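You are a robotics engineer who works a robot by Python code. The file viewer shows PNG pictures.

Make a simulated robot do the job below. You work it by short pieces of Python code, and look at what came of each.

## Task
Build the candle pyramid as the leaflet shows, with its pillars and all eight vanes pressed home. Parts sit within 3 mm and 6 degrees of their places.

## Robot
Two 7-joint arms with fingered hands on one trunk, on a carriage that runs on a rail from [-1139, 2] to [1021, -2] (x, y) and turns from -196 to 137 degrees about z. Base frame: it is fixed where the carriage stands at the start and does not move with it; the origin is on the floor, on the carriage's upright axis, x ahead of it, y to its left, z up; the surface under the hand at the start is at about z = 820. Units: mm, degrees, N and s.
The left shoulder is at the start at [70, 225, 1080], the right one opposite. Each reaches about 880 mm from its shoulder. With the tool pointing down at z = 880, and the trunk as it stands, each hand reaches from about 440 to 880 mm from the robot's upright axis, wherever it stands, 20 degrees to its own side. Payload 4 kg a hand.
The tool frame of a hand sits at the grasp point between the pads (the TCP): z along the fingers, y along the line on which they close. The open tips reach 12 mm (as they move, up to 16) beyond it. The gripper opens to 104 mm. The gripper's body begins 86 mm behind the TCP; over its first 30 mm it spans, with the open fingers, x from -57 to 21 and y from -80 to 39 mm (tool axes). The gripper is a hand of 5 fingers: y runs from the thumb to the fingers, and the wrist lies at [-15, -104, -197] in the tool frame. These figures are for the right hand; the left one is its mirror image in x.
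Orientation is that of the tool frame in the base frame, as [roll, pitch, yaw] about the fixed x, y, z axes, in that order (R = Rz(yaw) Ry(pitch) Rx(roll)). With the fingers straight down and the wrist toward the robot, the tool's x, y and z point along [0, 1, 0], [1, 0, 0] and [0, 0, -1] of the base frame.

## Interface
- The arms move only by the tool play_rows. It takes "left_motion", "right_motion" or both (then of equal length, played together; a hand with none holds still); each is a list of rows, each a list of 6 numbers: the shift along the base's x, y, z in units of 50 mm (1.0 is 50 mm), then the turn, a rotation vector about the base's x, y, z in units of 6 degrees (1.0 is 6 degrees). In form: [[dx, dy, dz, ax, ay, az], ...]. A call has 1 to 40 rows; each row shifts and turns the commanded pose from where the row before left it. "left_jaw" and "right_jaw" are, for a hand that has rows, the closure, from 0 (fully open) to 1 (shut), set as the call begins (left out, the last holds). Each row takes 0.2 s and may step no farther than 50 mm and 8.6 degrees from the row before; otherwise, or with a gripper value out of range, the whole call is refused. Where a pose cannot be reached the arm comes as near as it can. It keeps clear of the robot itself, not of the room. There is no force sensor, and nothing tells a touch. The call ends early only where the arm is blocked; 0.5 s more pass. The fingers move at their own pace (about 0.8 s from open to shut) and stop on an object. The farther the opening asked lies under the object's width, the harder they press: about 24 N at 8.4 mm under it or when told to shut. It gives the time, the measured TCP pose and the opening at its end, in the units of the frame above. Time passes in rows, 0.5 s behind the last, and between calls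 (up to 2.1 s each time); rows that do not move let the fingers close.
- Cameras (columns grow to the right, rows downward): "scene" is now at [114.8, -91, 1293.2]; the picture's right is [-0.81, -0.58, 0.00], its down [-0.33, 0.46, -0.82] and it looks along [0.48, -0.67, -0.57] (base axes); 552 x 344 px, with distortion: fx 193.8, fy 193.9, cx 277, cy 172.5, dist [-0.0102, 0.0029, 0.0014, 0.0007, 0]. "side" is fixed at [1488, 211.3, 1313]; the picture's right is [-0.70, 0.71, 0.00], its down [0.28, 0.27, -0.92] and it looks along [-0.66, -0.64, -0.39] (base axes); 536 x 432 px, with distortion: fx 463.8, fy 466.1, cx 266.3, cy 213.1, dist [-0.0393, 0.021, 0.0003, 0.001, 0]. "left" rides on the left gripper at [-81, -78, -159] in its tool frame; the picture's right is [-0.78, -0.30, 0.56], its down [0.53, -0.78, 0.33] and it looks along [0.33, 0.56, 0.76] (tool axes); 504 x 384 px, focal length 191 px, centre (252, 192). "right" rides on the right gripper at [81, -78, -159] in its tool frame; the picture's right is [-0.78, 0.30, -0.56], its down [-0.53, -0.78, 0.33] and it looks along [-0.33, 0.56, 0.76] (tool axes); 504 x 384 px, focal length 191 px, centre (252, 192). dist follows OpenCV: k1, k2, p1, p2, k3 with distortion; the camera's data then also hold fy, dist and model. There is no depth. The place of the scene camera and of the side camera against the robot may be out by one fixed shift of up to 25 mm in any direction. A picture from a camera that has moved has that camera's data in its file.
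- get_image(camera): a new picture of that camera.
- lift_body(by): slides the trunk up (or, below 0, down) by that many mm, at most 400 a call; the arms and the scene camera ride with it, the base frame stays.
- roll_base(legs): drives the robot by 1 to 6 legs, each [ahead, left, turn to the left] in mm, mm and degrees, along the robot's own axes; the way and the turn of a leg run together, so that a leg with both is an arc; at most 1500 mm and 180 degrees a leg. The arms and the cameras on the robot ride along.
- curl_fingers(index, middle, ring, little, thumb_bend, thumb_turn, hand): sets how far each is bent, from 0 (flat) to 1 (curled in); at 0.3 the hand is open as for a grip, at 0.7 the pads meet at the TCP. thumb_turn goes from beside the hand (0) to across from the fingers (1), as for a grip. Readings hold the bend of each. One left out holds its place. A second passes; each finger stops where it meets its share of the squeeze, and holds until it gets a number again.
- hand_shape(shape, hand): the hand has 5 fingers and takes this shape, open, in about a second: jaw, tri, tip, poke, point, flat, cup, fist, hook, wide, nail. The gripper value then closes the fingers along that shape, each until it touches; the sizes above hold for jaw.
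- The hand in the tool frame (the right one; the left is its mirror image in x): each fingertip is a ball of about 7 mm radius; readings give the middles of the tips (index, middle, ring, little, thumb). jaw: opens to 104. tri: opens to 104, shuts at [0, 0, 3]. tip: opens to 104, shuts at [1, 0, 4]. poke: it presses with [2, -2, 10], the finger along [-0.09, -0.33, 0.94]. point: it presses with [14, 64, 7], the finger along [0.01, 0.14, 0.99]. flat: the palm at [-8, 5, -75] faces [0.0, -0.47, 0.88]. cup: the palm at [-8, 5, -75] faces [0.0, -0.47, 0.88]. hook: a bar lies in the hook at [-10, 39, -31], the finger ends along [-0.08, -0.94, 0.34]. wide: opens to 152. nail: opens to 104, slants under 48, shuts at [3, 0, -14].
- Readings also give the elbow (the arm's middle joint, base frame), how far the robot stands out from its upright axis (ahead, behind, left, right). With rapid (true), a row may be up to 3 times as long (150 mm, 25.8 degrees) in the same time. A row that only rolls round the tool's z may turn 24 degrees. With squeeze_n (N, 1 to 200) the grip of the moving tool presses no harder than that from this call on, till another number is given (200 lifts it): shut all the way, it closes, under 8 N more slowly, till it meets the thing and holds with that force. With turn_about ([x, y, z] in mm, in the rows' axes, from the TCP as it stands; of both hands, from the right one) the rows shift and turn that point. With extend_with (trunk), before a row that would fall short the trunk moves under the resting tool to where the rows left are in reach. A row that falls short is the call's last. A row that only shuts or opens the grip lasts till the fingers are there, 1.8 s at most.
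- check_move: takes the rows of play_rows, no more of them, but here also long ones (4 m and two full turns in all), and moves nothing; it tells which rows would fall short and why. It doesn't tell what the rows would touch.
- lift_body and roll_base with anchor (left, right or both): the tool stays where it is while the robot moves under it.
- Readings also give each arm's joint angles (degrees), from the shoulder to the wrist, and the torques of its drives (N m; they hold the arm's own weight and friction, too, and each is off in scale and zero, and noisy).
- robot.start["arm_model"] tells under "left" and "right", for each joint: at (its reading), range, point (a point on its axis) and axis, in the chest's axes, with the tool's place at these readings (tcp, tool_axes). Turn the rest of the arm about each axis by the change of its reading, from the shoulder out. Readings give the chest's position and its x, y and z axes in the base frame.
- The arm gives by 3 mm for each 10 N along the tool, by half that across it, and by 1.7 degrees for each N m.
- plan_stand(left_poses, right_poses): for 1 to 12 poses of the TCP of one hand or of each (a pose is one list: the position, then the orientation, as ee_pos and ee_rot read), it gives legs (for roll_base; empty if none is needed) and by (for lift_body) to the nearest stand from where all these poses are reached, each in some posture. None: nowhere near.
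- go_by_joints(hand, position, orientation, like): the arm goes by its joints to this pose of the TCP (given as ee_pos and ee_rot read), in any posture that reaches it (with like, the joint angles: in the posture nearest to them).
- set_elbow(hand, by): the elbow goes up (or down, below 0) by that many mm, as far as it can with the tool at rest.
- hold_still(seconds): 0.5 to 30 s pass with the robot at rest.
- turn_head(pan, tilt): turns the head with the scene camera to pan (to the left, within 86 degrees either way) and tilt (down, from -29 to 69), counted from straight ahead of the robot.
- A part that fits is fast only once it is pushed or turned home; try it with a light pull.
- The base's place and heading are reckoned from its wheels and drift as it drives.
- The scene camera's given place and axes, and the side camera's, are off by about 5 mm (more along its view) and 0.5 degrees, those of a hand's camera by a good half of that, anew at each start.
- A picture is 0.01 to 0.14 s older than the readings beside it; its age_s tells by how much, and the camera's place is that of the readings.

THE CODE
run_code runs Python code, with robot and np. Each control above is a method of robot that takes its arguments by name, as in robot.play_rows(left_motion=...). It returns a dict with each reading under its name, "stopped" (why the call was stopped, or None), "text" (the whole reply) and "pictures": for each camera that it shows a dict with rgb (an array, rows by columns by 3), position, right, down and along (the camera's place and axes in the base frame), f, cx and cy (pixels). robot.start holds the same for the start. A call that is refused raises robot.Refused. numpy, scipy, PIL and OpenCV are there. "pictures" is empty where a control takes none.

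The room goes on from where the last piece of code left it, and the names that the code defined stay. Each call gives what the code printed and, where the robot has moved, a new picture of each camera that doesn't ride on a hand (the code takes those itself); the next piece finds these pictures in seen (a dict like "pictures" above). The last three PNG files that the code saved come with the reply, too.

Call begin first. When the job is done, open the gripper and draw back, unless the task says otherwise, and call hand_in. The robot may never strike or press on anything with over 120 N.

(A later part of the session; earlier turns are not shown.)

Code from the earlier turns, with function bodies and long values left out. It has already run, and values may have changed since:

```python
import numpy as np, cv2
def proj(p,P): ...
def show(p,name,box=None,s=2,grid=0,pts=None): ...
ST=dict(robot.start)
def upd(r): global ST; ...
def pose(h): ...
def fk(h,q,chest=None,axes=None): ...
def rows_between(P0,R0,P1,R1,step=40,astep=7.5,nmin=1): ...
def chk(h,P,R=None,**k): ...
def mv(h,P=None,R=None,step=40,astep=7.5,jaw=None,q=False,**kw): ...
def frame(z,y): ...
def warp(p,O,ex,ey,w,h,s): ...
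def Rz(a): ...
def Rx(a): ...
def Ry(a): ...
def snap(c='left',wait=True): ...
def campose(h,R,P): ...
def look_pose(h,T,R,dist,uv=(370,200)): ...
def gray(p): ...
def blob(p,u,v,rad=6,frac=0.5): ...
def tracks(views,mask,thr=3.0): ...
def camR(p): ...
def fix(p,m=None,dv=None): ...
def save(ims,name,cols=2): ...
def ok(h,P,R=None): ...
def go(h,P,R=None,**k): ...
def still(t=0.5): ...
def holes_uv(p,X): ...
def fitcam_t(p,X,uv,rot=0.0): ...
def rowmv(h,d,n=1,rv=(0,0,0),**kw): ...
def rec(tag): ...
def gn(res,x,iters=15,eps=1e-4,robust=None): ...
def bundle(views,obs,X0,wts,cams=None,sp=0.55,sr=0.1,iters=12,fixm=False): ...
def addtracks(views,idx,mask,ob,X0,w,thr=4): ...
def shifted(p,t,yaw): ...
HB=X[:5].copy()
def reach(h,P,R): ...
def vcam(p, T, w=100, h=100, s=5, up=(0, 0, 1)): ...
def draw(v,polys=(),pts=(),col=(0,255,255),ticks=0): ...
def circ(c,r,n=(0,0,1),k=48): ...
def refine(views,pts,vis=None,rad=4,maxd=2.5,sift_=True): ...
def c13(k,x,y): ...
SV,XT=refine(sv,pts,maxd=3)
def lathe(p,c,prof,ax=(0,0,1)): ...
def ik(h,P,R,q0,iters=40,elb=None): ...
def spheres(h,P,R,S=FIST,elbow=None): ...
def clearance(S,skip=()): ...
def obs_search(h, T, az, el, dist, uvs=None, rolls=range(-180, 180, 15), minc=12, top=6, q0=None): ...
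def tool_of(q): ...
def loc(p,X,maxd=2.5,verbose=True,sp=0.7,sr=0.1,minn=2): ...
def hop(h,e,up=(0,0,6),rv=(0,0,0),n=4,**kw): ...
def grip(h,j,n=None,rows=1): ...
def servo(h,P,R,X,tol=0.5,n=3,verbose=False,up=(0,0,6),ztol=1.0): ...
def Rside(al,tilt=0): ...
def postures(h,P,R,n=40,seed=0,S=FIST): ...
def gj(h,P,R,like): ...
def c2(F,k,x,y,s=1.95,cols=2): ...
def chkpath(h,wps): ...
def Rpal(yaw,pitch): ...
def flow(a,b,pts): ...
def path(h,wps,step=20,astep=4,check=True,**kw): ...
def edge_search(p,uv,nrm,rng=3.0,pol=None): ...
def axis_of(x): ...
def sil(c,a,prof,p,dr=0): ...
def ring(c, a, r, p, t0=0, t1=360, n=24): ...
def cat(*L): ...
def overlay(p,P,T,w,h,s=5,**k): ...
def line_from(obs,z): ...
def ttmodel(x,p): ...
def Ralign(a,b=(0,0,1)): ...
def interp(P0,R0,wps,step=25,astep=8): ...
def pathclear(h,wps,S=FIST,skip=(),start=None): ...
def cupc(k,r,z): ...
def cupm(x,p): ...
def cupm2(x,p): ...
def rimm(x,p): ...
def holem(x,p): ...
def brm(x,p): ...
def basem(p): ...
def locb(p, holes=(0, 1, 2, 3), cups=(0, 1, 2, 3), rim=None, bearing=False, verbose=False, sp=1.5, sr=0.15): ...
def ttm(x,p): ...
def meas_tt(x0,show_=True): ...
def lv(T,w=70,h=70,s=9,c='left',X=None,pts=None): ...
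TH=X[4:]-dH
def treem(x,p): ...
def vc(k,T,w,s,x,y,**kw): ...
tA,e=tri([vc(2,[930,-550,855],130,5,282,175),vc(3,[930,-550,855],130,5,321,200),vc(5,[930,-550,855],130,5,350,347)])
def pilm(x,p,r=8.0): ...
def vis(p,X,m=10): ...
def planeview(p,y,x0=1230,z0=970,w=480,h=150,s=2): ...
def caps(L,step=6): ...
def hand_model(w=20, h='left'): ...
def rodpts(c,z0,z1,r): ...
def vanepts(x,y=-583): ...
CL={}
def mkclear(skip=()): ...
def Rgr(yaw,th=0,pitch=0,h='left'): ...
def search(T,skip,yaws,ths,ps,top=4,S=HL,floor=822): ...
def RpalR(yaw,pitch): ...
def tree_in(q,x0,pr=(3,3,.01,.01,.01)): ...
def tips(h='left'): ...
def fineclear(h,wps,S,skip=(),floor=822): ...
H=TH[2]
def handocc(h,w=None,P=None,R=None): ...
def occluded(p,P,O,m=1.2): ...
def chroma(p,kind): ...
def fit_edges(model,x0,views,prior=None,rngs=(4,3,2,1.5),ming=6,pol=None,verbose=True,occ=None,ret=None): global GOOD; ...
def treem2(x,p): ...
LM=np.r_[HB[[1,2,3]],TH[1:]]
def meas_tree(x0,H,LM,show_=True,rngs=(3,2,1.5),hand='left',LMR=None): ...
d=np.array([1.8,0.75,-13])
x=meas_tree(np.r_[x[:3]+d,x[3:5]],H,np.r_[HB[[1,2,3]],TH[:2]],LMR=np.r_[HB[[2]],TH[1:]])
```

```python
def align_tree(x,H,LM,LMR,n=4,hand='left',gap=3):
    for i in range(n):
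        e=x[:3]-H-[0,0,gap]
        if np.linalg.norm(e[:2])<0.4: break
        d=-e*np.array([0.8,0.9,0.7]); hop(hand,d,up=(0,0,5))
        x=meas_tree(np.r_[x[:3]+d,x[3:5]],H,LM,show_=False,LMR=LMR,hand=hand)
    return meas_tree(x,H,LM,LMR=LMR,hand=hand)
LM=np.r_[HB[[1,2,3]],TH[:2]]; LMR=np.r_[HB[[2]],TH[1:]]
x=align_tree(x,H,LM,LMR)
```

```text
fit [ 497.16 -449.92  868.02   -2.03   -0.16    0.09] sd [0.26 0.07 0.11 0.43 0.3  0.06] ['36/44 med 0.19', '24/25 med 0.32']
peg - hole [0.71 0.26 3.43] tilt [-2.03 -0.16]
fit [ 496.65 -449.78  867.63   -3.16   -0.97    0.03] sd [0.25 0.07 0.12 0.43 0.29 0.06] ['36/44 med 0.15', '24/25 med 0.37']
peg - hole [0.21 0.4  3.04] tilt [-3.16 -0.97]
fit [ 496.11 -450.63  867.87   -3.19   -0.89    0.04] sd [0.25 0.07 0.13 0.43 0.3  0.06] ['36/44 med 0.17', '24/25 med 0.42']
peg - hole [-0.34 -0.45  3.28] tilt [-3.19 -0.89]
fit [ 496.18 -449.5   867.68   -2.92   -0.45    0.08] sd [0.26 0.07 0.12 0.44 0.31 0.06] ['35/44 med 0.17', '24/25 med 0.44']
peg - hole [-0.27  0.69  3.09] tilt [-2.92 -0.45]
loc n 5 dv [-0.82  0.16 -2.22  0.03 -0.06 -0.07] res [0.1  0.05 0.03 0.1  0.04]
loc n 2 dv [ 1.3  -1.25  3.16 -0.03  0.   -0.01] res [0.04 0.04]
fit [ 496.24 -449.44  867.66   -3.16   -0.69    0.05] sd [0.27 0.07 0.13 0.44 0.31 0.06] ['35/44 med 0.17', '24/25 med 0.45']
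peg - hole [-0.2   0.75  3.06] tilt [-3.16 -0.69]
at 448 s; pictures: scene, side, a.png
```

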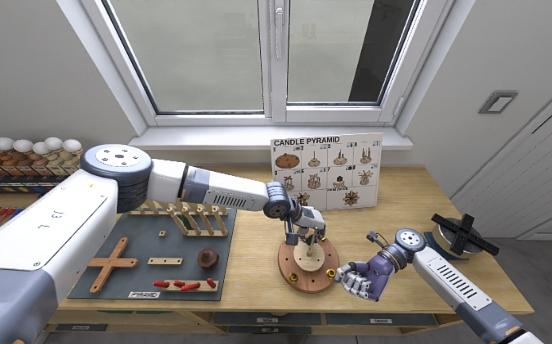

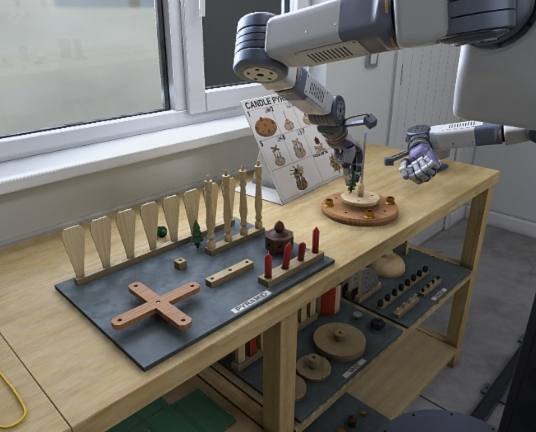

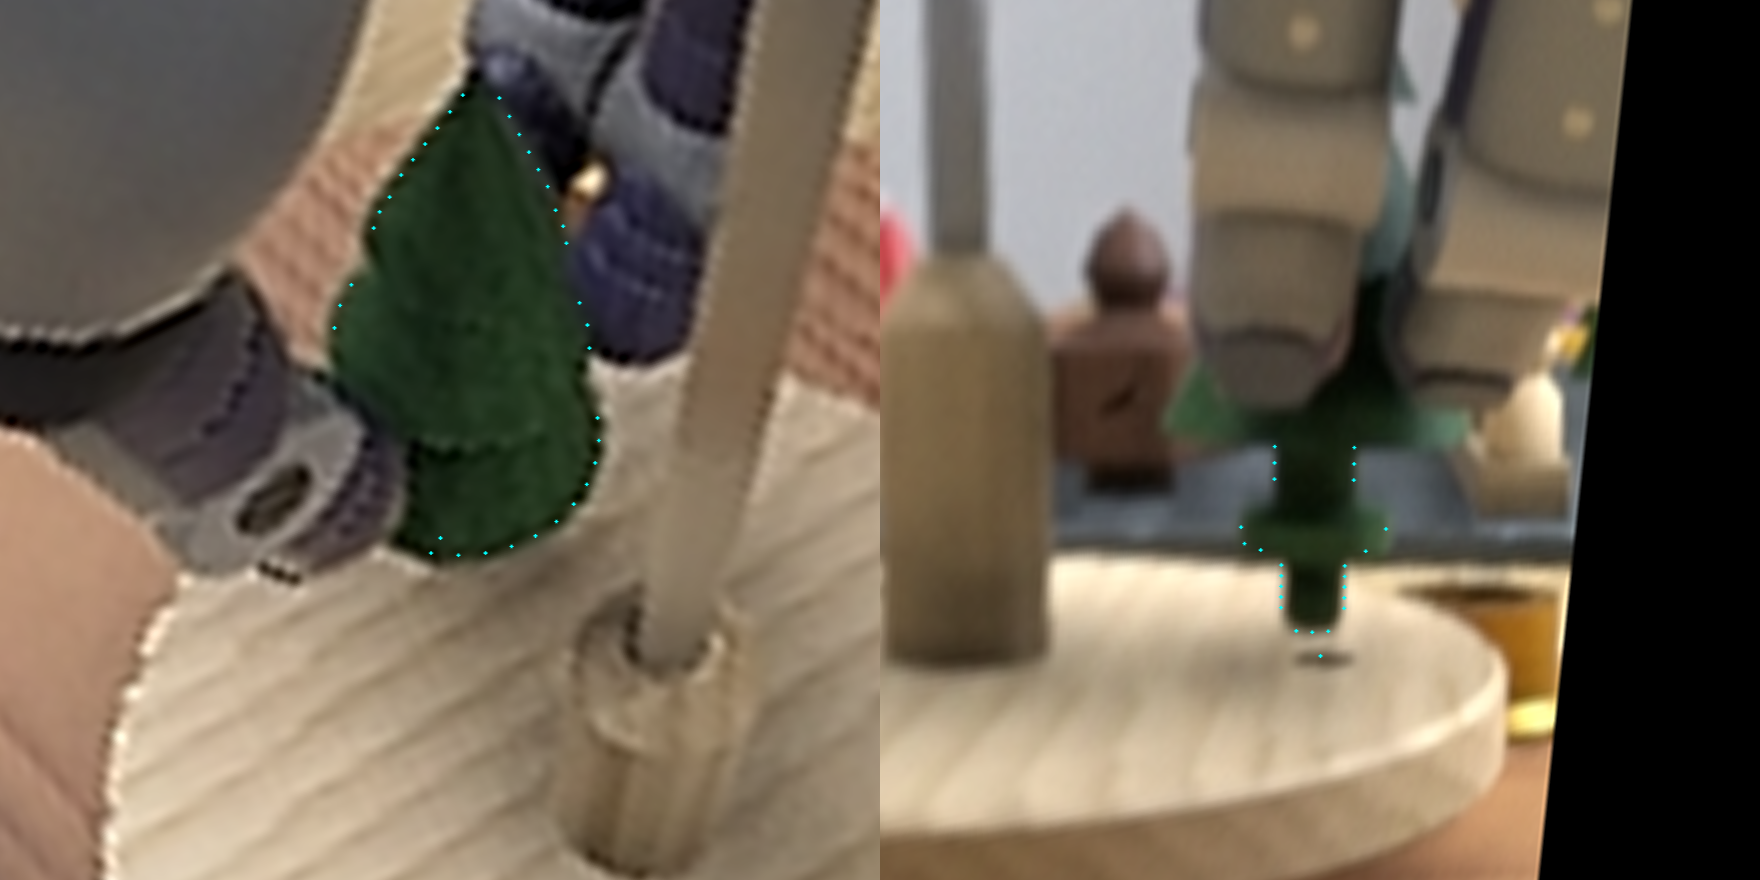

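```python
def rv_(T,w=60,h=60,s=10): return lv(T,w,h,s,c='right',X=LMR)
def lv(T,w=70,h=70,s=9,c='left',X=None,pts=None):
    q=loc(snap(c),HB[:4] if X is None else X,verbose=False,minn=1,sp=2.5,maxd=6 if c=='right' else 3); return draw(vcam(q,T,w,h,s),pts=[] if pts is None else pts)
hop('left',(0.2,-0.6,0),up=(0,0,5)); ims=[rv_(H+[0,0,15])]
for dz in (-3.5,-3):
    rowmv('left',(0,0,dz),n=4); print(pose('left')[0],tips()); ims.append(rv_(H+[0,0,15]))
save(ims,'a',3)
```

```text
[ 496.8 -452.3  896.7] [[-9.3, 15.7, 3.1], [8.5, 14.8, 4.3], [0.1, -16.2, 3.2]]
[ 497.4 -452.9  892.4] [[-9.3, 15.7, 3.1], [8.5, 14.8, 4.3], [0.1, -16.2, 3.2]]
at 452 s; pictures: scene, side, a.png
```

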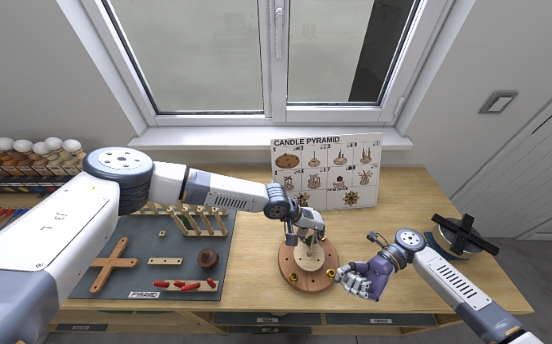

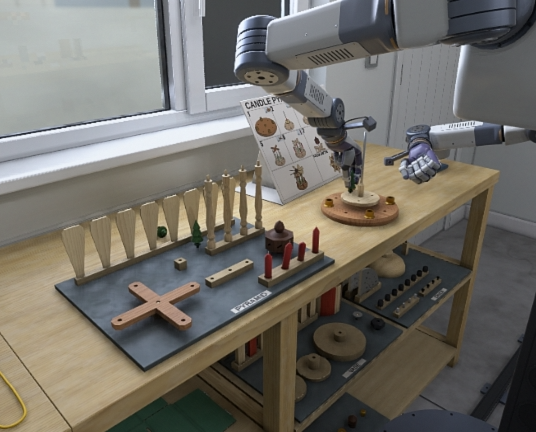

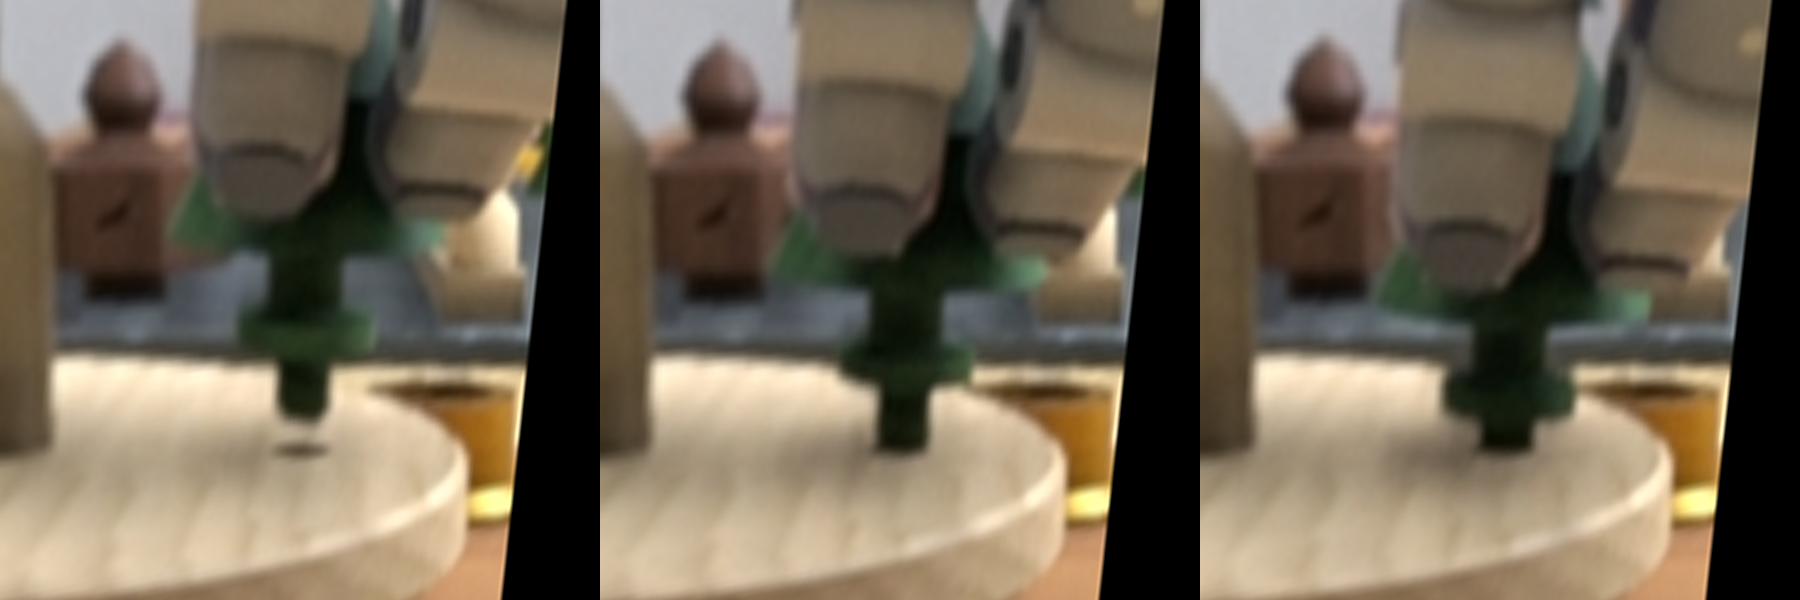

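```python
ims=[]
rowmv('left',(0.5,0.3,-3.8),n=4); print(pose('left')[0],tips()); ims.append(rv_(H+[0,0,15]))
rowmv('left',(0,0,-1.5),n=3); print(pose('left')[0],tips()); ims.append(rv_(H+[0,0,15]))
grip('left',0.68); still(); ims.append(rv_(H+[0,0,15]))
save(ims,'a',3)
```

```text
[ 496.9 -451.4  889.3] [[-9.3, 15.7, 3.1], [8.5, 14.8, 4.3], [0.1, -16.2, 3.2]]
[ 497.1 -452.1  889.7] [[-9.3, 15.7, 3.1], [8.5, 14.8, 4.3], [0.1, -16.2, 3.2]]
gap 32.2 tips [[-8.4, 23.7, 4.7], [7.9, 23.7, 4.1], [25.5, -5.7, -58.2], [37.4, -7.7, -64.0], [0.6, -24.9, 2.9]]
at 456 s; pictures: scene, side, a.png
```

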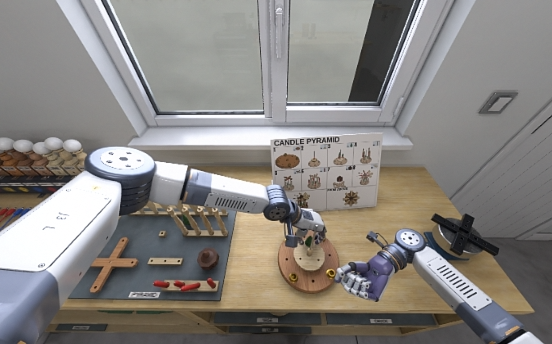

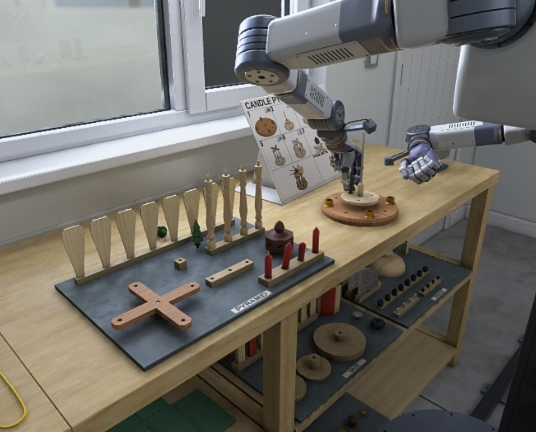

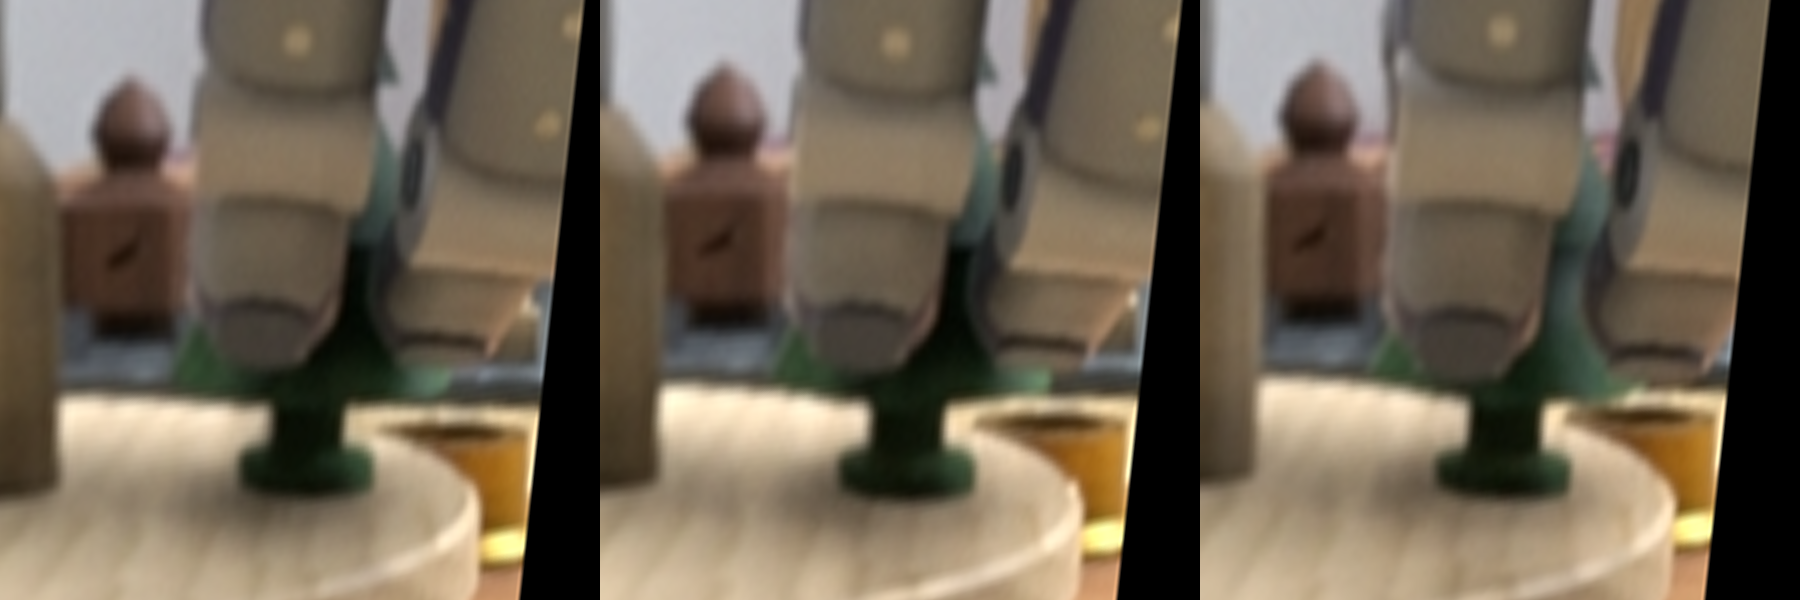

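```python
P,R=pose('left')
path('left',[(P+[0,-2,50],R),(P+[30,-30,80],R),([600,-490,1000],Rgr(-60,0))],step=12); still()
qL=loc(snap(),HB[:4],minn=1,maxd=3,sp=1.5); qR=loc(snap('right'),HB[[2]],minn=1,maxd=6,sp=2.5)
L=[np.array([HB[4],HB[4]+[0,0,182]]),np.array([H,H+[0,0,59]])]
save([draw(vcam(p,[498,-425,930],160,220,4.5),L,pts=np.r_[HB,TH]) for p in(qL,qR)],'a')
```

```text
left at [ 599.8 -489.4  998.2] err [-0.2  0.6 -1.8] q [92.8, 31.2, -114.7, 108.9, 64.8, -33.2, 31.2] elbow [980.5, -369.9, 1323.9] tips [[-8.4, 23.7, 4.7], [7.9, 23.7, 4.1], [0.6, -24.9, 2.9]]
loc n 4 dv [-1.45 -1.33  0.01 -0.01  0.05  0.08] res [0.06 0.06 0.09 0.05]
loc n 1 dv [ 1.44 -1.    2.91  0.   -0.01 -0.01] res [0.01]
at 460 s; pictures: scene, side, a.png
```

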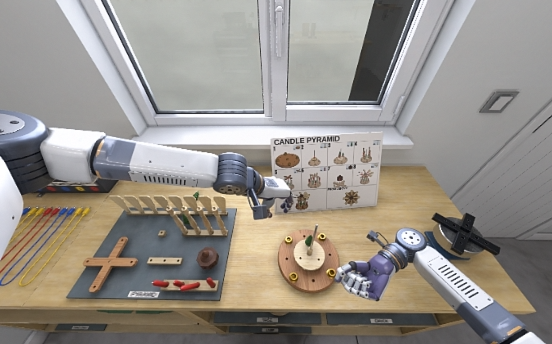

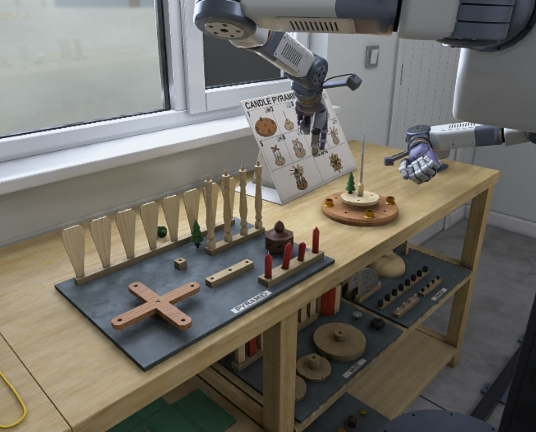

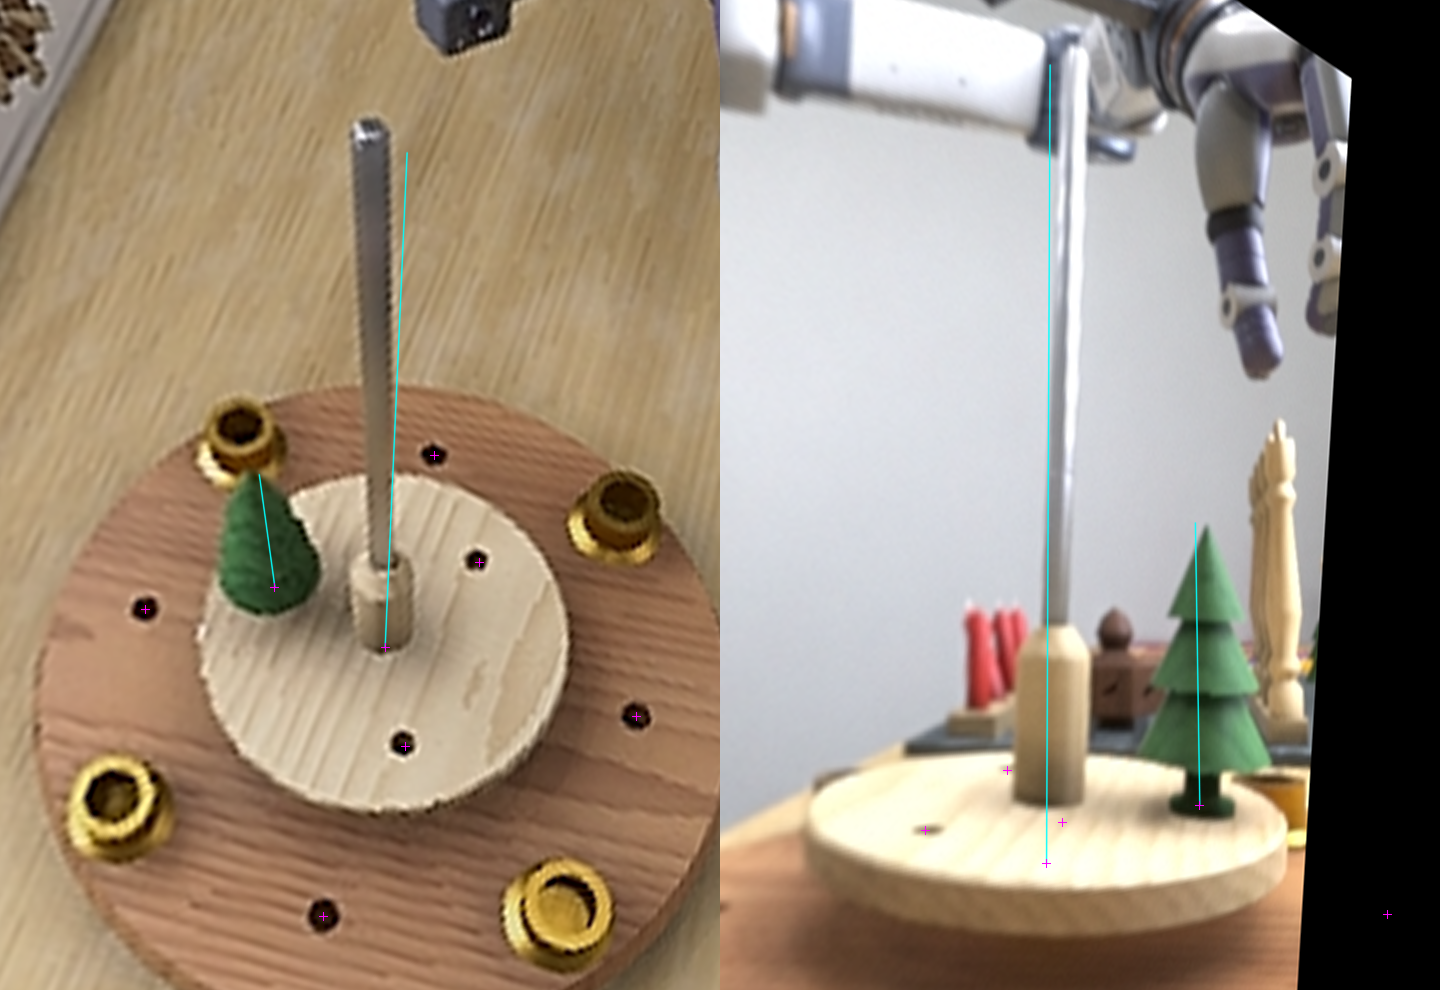

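```python
def treepts(base,ax=(0,0,1)):
    ax=np.array(ax,float); out=[]
    for z in np.arange(18.5,67,1.5):
        r=13-(z-18.5)*.38 if z<33 else 11-(z-33)*.46 if z<46 else 7.7-(z-46)*.365
        out+=[np.r_[c,0.3] for c in circ(np.array(base)+ax*z,max(r-.3,.1),ax,16)]
    return out
CL['treeB']=treepts(TH[2]-[0,0,8])
bA=np.array([tA[0],tA[1],830.5]); CL['treeA']=treepts(bA)
def poseA(y,th,p):
    R=Rgr(y,th,p); yh=Rz(y)@[0,-1,0]; C=bA+[0,0,35.85]-yh*2.7
    return C-R@[0,0,3.4],R
f=mkclear(['treeA']); out=[]; S19=hand_model(19)
for y in range(-60,-10,5):
    for th in range(-10,16,5):
        for p in(-25,-28,-31,-34):
            P,R=poseA(y,th,p); c=f(S19,P,R,830); cv=min(f(S19,P+[0,0,dz],R,830)[0] for dz in range(0,160,10))
            out.append((c,cv,y,th,p))
for p in(-25,-28,-31,-34):
    for o in sorted([o for o in out if o[4]==p],key=lambda o:-o[0][0])[:2]+sorted([o for o in out if o[4]==p],key=lambda o:-o[1])[:1]: print(o)
```

```text
((3.3, 'vane4', [42.0, 20.0, -49.0]), 3.2, -45, 0, -25)
((3.1, 'pil4', [-5.0, 16.0, -92.0]), 3.1, -40, 0, -25)
((3.3, 'vane4', [42.0, 20.0, -49.0]), 3.2, -45, 0, -25)
((5.3, 'vane4', [42.0, 20.0, -49.0]), 5.3, -45, 0, -28)
((5.3, 'vane3', [9.0, 46.0, -35.0]), 4.6, -30, 5, -28)
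((5.3, 'vane4', [42.0, 20.0, -49.0]), 5.3, -45, 0, -28)
((7.1, 'vane3', [9.0, 46.0, -35.0]), 5.9, -35, 5, -31)
((6.4, 'vane3', [9.0, 46.0, -35.0]), 6.0, -40, 5, -31)
((6.4, 'vane3', [9.0, 46.0, -35.0]), 6.0, -40, 5, -31)
((8.1, 'vane3', [9.0, 34.0, -8.0]), 7.2, -40, 5, -34)
((7.5, 'pil4', [-10.0, 31.0, -83.0]), 7.1, -35, 5, -34)
((8.1, 'vane3', [9.0, 34.0, -8.0]), 7.2, -40, 5, -34)
at 460 s; pictures: none, as the robot has not moved
```

```python
def pv(p,y,x0,z0,w,h,s):
    im=planeview(p,y,x0,z0,w,h,s)
    for x_ in range(int(x0-w)//10*10+10,int(x0)+1,10): X=int((x0-x_)*s); cv2.line(im,(X,0),(X,6),(255,255,0),1); cv2.putText(im,str(x_),(X-14,17),0,0.35,(255,255,0),1) if x_%20==0 else None
    for z_ in range(int(z0-h)//10*10+10,int(z0)+1,10): Y=int((z0-z_)*s); cv2.line(im,(0,Y),(6,Y),(255,255,0),1); cv2.putText(im,str(z_),(8,Y+4),0,0.35,(255,255,0),1)
    return im
save([pv(p,-581,1060,965,130,140,5) for p in (SV[2],SV[3],SV[4])]+[pv(p,-581,1060,965,130,140,5) for p in (SV[5],SV[6],SV[7])],'a',3)
```

```text
at 460 s; pictures: a.png
```

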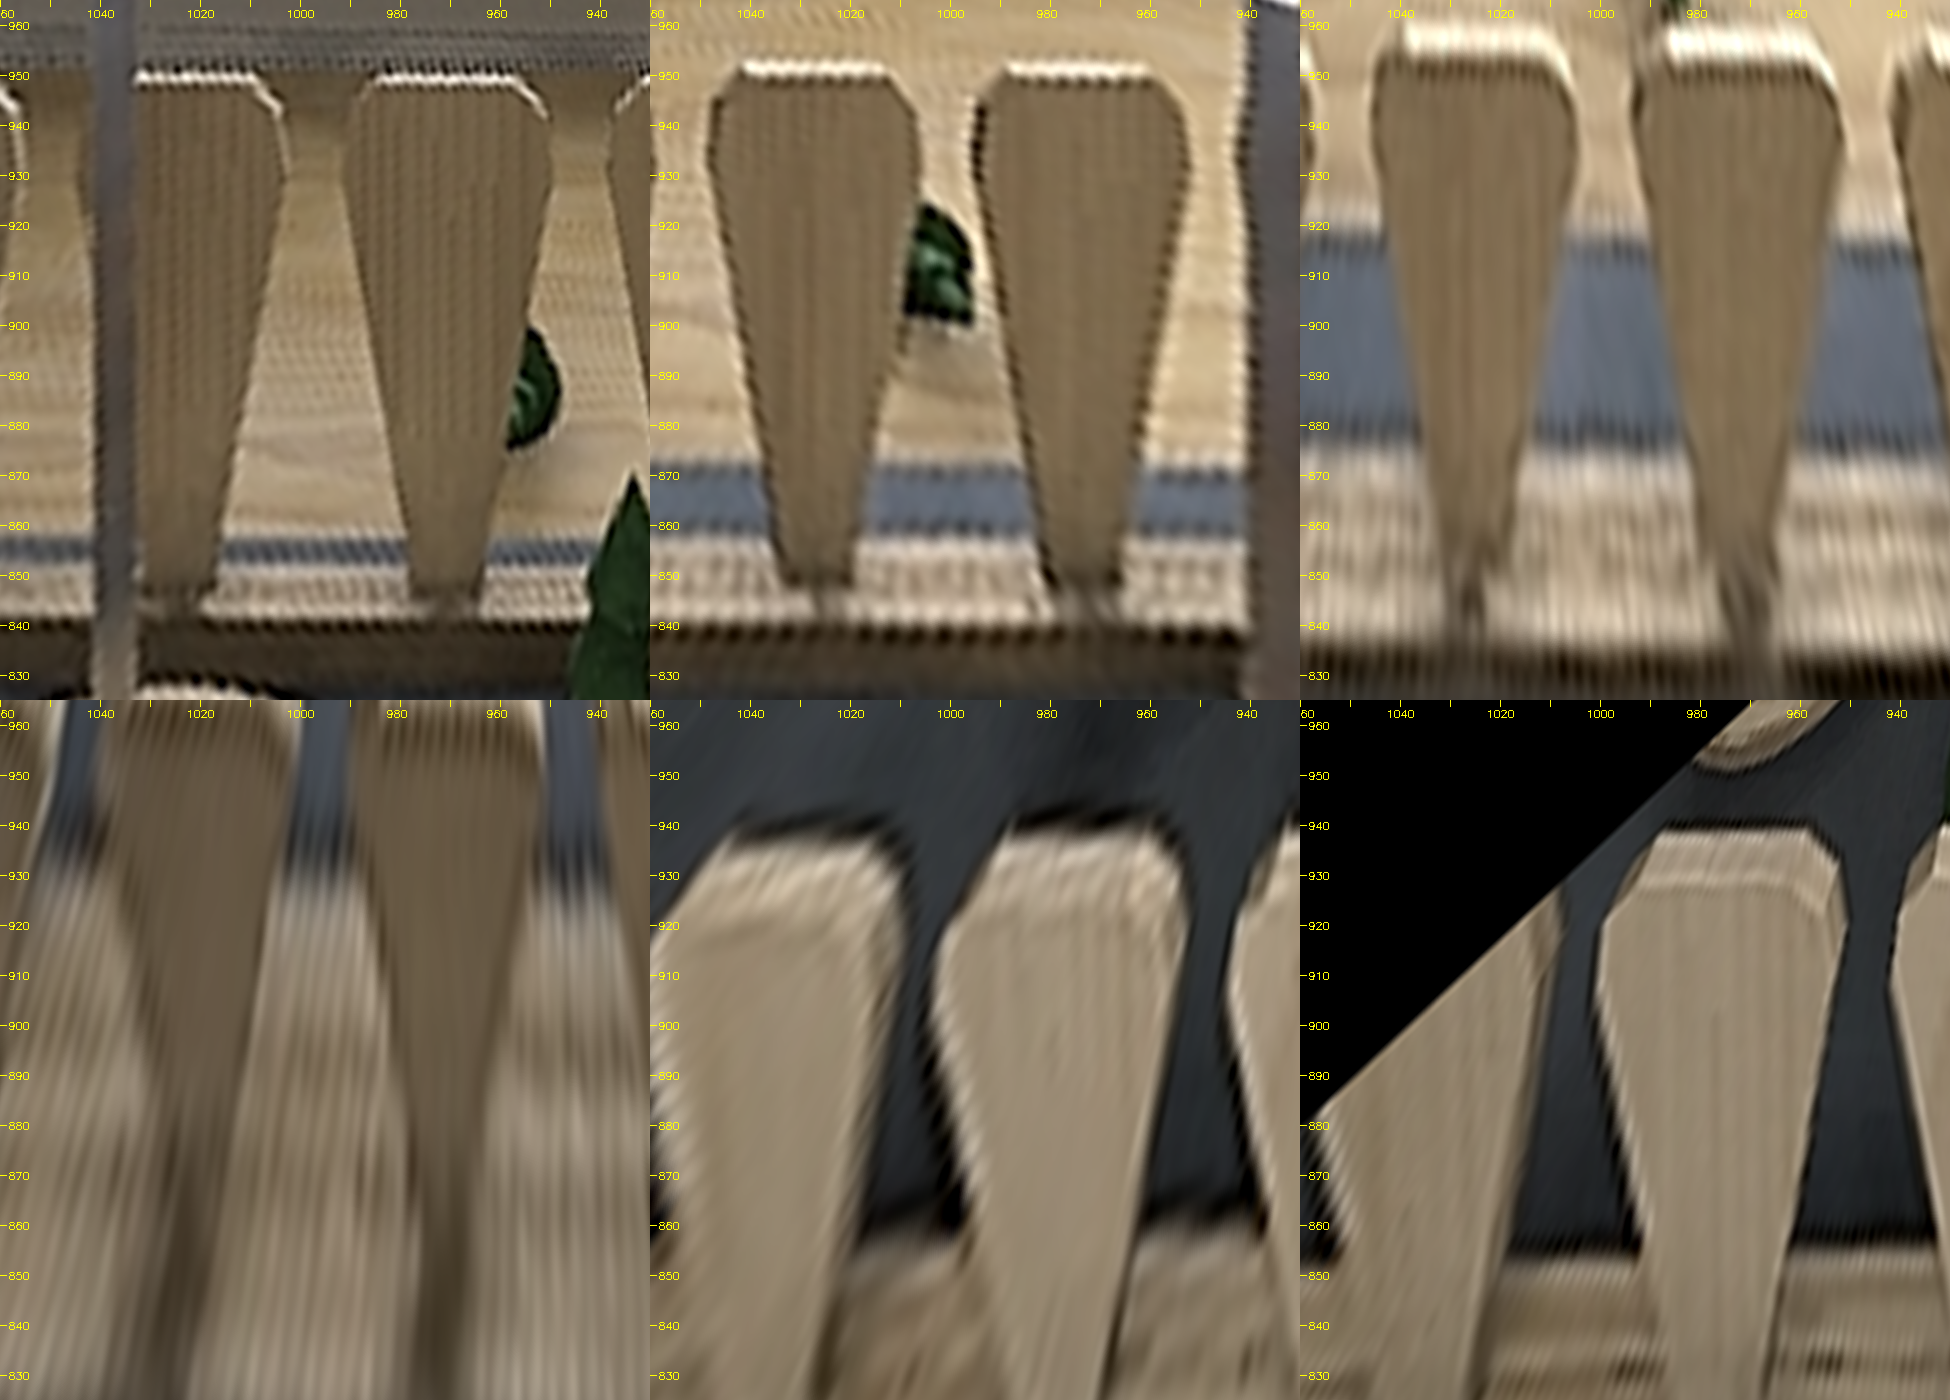

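```python
import inspect
def sig(f):
    s=[]
    for k,v in inspect.signature(f).parameters.items():
        d=v.default
        if d is inspect._empty: s.append(k)
        else:
            r=repr(d); s.append(k+'='+(r if len(r)<25 else '..'))
    return ','.join(s)
for n in ['upd','pose','fk','ik','postures','rows_between','chk','ok','reach','mv','go','path','chkpath','rowmv','hop','still','grip','tips','gj','frame','Rd','Rgr','Rpal','RpalR','Rside','Ralign','snap','pic','fix','loc','locb','tool_of','servo','refine','bundle','tri','ray','proj','onz','blob','vis','gn','show','save','vcam','draw','overlay','circ','warp','planeview','pv','lv','rv_','fit_edges','sil','ring','cat','axis_of','line_from','chroma','handocc','treem2','tree_in','meas_tree','align_tree','pilm','look_pose','campose','obs_search','spheres','clearance','pathclear','hand_model','mkclear','fineclear','treepts','search','poseA','cupc']:
    try: print(n,'(',sig(globals()[n]),')')
    except Exception as e: print(n,'ERR',e)
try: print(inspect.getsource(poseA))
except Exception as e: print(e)
```

```text
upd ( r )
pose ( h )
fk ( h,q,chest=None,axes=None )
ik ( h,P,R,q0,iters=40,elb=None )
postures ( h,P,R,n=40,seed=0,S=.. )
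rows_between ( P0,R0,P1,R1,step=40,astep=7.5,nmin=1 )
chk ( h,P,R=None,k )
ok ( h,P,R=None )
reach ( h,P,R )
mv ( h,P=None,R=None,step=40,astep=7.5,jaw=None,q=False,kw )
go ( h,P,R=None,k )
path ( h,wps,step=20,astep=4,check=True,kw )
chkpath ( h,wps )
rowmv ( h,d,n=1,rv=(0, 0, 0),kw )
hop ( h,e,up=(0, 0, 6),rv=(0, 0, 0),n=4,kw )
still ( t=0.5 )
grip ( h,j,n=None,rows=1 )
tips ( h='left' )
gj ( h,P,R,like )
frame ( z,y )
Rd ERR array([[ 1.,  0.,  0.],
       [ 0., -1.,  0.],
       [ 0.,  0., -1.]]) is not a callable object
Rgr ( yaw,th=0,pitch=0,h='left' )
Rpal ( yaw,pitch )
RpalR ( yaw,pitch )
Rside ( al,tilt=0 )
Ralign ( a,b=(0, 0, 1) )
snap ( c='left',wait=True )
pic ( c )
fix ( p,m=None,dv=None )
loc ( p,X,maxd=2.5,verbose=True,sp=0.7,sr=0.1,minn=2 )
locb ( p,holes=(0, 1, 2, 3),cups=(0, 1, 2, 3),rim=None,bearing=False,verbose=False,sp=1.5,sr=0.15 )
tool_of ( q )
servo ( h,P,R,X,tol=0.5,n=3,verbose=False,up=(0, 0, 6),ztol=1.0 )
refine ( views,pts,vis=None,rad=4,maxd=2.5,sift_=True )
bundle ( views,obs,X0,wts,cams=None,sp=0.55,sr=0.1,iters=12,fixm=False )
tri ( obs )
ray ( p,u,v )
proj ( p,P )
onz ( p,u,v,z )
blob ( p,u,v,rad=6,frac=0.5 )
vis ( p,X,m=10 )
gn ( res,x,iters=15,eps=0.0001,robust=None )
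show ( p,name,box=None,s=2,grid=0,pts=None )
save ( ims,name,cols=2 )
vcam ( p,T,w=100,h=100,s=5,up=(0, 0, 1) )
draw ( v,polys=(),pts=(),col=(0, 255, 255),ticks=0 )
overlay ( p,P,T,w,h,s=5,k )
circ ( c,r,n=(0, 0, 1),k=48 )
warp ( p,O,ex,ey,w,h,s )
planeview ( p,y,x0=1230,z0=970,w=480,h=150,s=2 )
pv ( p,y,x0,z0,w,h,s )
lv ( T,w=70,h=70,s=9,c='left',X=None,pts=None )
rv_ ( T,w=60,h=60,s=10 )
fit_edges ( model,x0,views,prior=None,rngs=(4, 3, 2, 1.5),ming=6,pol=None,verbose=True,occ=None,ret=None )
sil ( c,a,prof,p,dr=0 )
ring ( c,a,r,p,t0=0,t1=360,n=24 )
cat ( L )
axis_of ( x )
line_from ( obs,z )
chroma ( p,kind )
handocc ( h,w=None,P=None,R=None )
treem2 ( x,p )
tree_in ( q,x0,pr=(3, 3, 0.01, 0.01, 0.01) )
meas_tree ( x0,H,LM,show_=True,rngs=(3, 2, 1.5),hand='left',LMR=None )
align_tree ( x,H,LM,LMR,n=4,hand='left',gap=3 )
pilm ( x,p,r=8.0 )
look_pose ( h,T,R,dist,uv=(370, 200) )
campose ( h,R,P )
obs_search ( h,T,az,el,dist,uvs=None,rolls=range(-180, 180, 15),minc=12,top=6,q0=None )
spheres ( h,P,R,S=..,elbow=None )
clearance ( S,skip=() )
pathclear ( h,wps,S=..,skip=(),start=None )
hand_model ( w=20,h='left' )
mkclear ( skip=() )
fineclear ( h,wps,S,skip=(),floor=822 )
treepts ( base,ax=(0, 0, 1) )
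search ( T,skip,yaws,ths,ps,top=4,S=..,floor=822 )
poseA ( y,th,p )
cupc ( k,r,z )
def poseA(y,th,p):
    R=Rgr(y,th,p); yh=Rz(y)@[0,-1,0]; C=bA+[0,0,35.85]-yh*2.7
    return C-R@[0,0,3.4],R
at 460 s; pictures: none, as the robot has not moved
```

```python
ps=[snap(c) for c in ('scene','side','left','right')]
save([show(p,None,s=1.8) for p in ps],'a')
print(pose('left'),pose('right'))
print(list(CL.keys())); print('TH',TH,'LMR',LMR,'XT',XT,'bA',bA,'tA',tA)
print(ST.keys())
```

```text
(array([ 599.5, -489.5,  998. ]), array([[ 0.5 , -0.87,  0.  ],
       [-0.87, -0.5 ,  0.  ],
       [ 0.  , -0.  , -1.  ]])) (array([ 445.7, -321.1,  956.4]), array([[ 0.31,  0.2 ,  0.93],
       [-0.74,  0.66,  0.1 ],
       [-0.6 , -0.72,  0.36]]))
['pil4', 'pil3', 'pil2', 'pil1', 'vane1', 'vane2', 'vane3', 'vane4', 'vane5', 'vane6', 'vane7', 'vane8', 'prack', 'vrack', 'treeA', 'treeC', 'shaft', 'treeB']
TH [[ 527.87 -403.01  864.38]
 [ 471.21 -399.26  864.51]
 [ 496.44 -450.19  864.59]] LMR [[ 491.5  -346.34  841.39]
 [ 471.21 -399.26  864.51]
 [ 496.44 -450.19  864.59]] XT [[1018.47 -464.29  858.89]
 [ 989.47 -513.55  858.9 ]
 [1046.6  -513.97  858.9 ]
 [1013.89 -402.39  844.08]
 [ 968.98 -402.02  844.12]
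 [ 923.99 -401.72  844.03]
 [1066.83 -392.81  856.05]
 [1138.33 -465.19  856.  ]
 [1210.89 -393.79  855.97]] bA [ 938.35 -543.89  830.5 ] tA [ 938.35 -543.89  897.11]
dict_keys(['stopped', 'text', 'time', 'left_ee_pos', 'left_ee_rot', 'left_finger_gap', 'left_shape', 'left_bend', 'left_fingertips', 'left_joint angles', 'left_joint torques', 'left_elbow', 'right_ee_pos', 'right_ee_rot', 'right_finger_gap', 'right_shape', 'right_bend', 'right_fingertips', 'right_joint angles', 'right_joint torques', 'right_elbow', 'trunk travel left (down, up)', 'robot x, y, heading', 'stands out', 'chest position', 'chest axes', 'head pan, tilt', 'pictures'])
at 460 s; pictures: a.png
```

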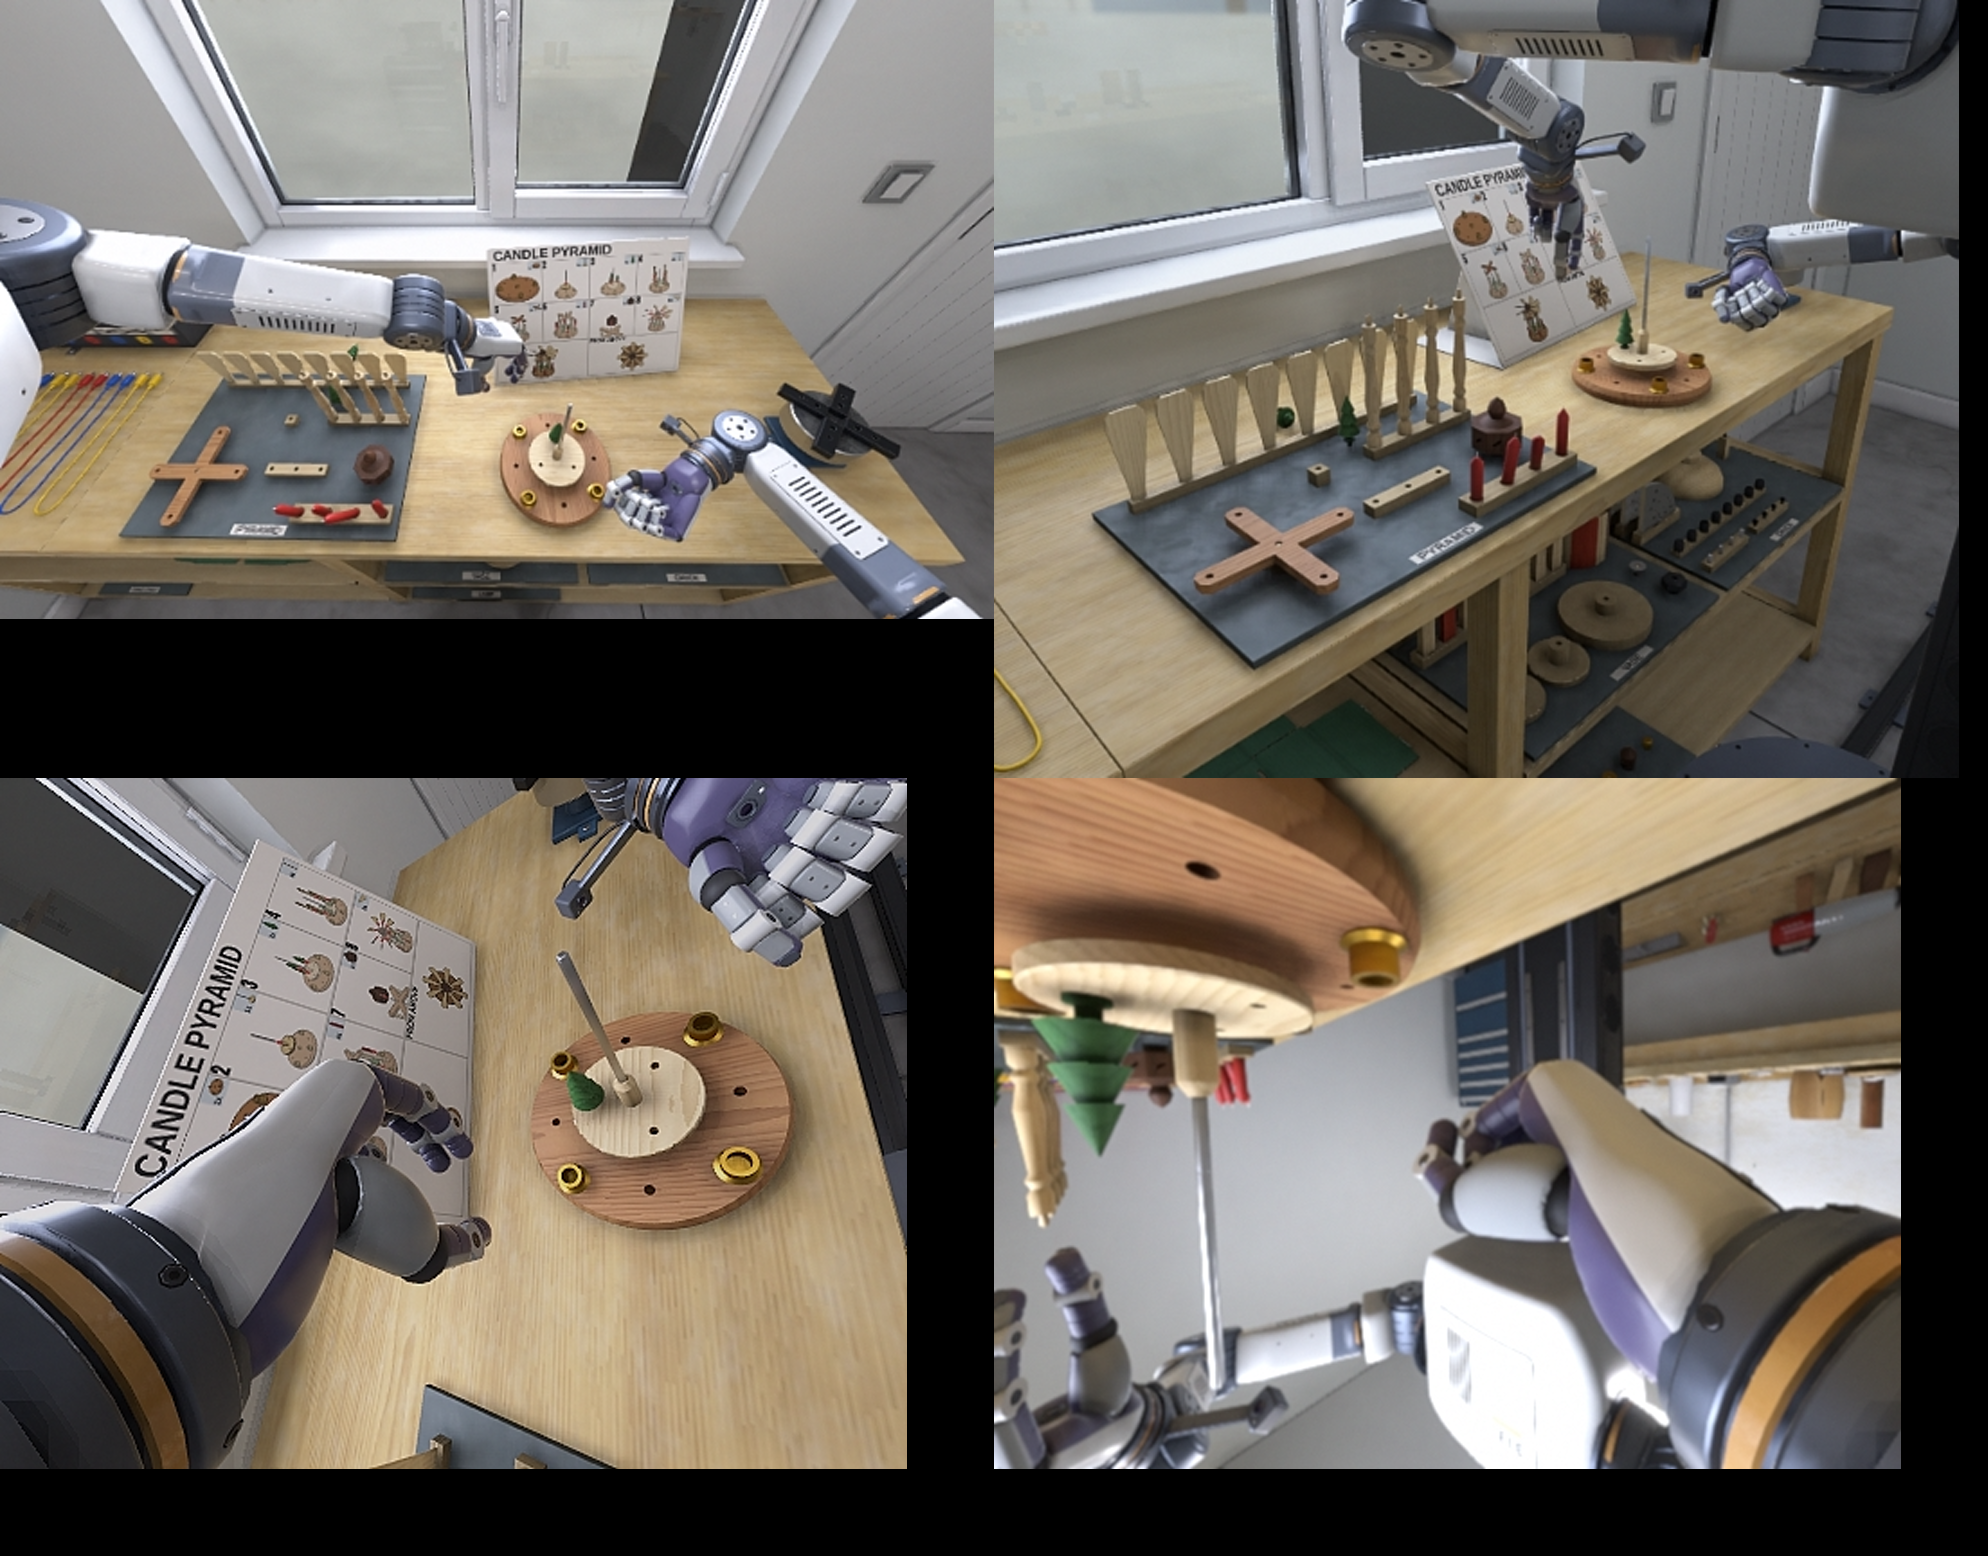

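```python
S19=hand_model(19,'left')
f=mkclear(('treeA',)); fa=mkclear(())
for y in (-60,-50,-45,-40,-35,-30):
    for th in (-5,0,3,6,10):
        for p in (-30,-27):
            P,R=poseA(y,th,p); cs=[f(S19,P+[0,0,dz],R,830.5) for dz in range(0,200,4)]
            c=min(cs,key=lambda c:c[0])
            if c[0]>3.5: print(y,th,p,c, 'tree',min(fa(S19,P+[0,0,dz],R,830.5)[0] for dz in range(0,60,2)))
print('insertion')
fs=mkclear(('treeA',))
for y in range(-20,100,10):
    R=Rgr(y,3,-30); yh=Rz(y)@[0,-1,0]; P=TH[0]+[0,0,35.85-8]-yh*2.7-R@[0,0,3.4]
    print(y,min((fs(S19,P+[0,0,dz],R,841) for dz in range(0,30,4)),key=lambda c:c[0]), ik('left',P,R,np.array(ST['left_joint angles']))[0])
```

```text
-45 0 -30 (5.1, 'pil4', [-10.0, 31.0, -83.0]) tree 1.4
-45 0 -27 (4.6, 'vane4', [42.0, 20.0, -49.0]) tree 1.9
-45 3 -30 (4.6, 'vane4', [42.0, 20.0, -49.0]) tree 1.4
-40 3 -30 (6.3, 'vane3', [9.0, 43.0, -28.0]) tree 1.6
-40 3 -27 (4.2, 'vane3', [9.0, 46.0, -35.0]) tree 2.0
-40 6 -30 (4.9, 'vane3', [9.0, 46.0, -35.0]) tree 1.5
-35 3 -30 (5.1, 'pil4', [-6.0, 22.0, -90.0]) tree 1.7
-35 3 -27 (4.0, 'vane3', [9.0, 46.0, -35.0]) tree 2.1
-35 6 -30 (5.1, 'vane3', [9.0, 37.0, -15.0]) tree 1.5
-30 6 -30 (5.4, 'vane3', [9.0, 34.0, -8.0]) tree 1.5
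insertion
-20 (2.3, 'shaft', [-9.0, 19.0, 4.0]) [ 25.74  22.86 -88.17 112.8  -38.56 -69.13  83.14]
-10 (3.9, 'shaft', [-9.0, 19.0, 4.0]) [ 26.07  17.42 -90.51 110.01 -40.46 -81.65  87.36]
0 (6.1, 'shaft', [-9.0, 19.0, 4.0]) [ 27.79  11.63 -93.27 106.   -40.01 -93.95  92.3 ]
10 (8.6, 'shaft', [-9.0, 19.0, 4.0]) [  29.13    5.78  -94.68  100.91  -38.24 -104.66   97.08]
20 (11.4, 'shaft', [-9.0, 19.0, 4.0]) [  13.56   -0.79  -78.65   94.92  -54.76 -101.18   89.03]
30 (13.2, 'shaft', [-10.0, 33.0, -50.0]) None
40 (12.5, 'shaft', [-10.0, 32.0, -63.0]) None
50 (10.7, 'shaft', [-10.0, 32.0, -70.0]) [   8.29  -20.73  -63.01   72.1   -68.59 -113.     98.49]
60 (8.1, 'shaft', [-10.0, 31.0, -83.0]) None
70 (4.9, 'shaft', [-10.0, 31.0, -83.0]) None
80 (1.5, 'shaft', [-6.0, 28.0, -88.0]) None
90 (-3.4, 'shaft', [-6.0, 22.0, -90.0]) None
at 460 s; pictures: none, as the robot has not moved
```

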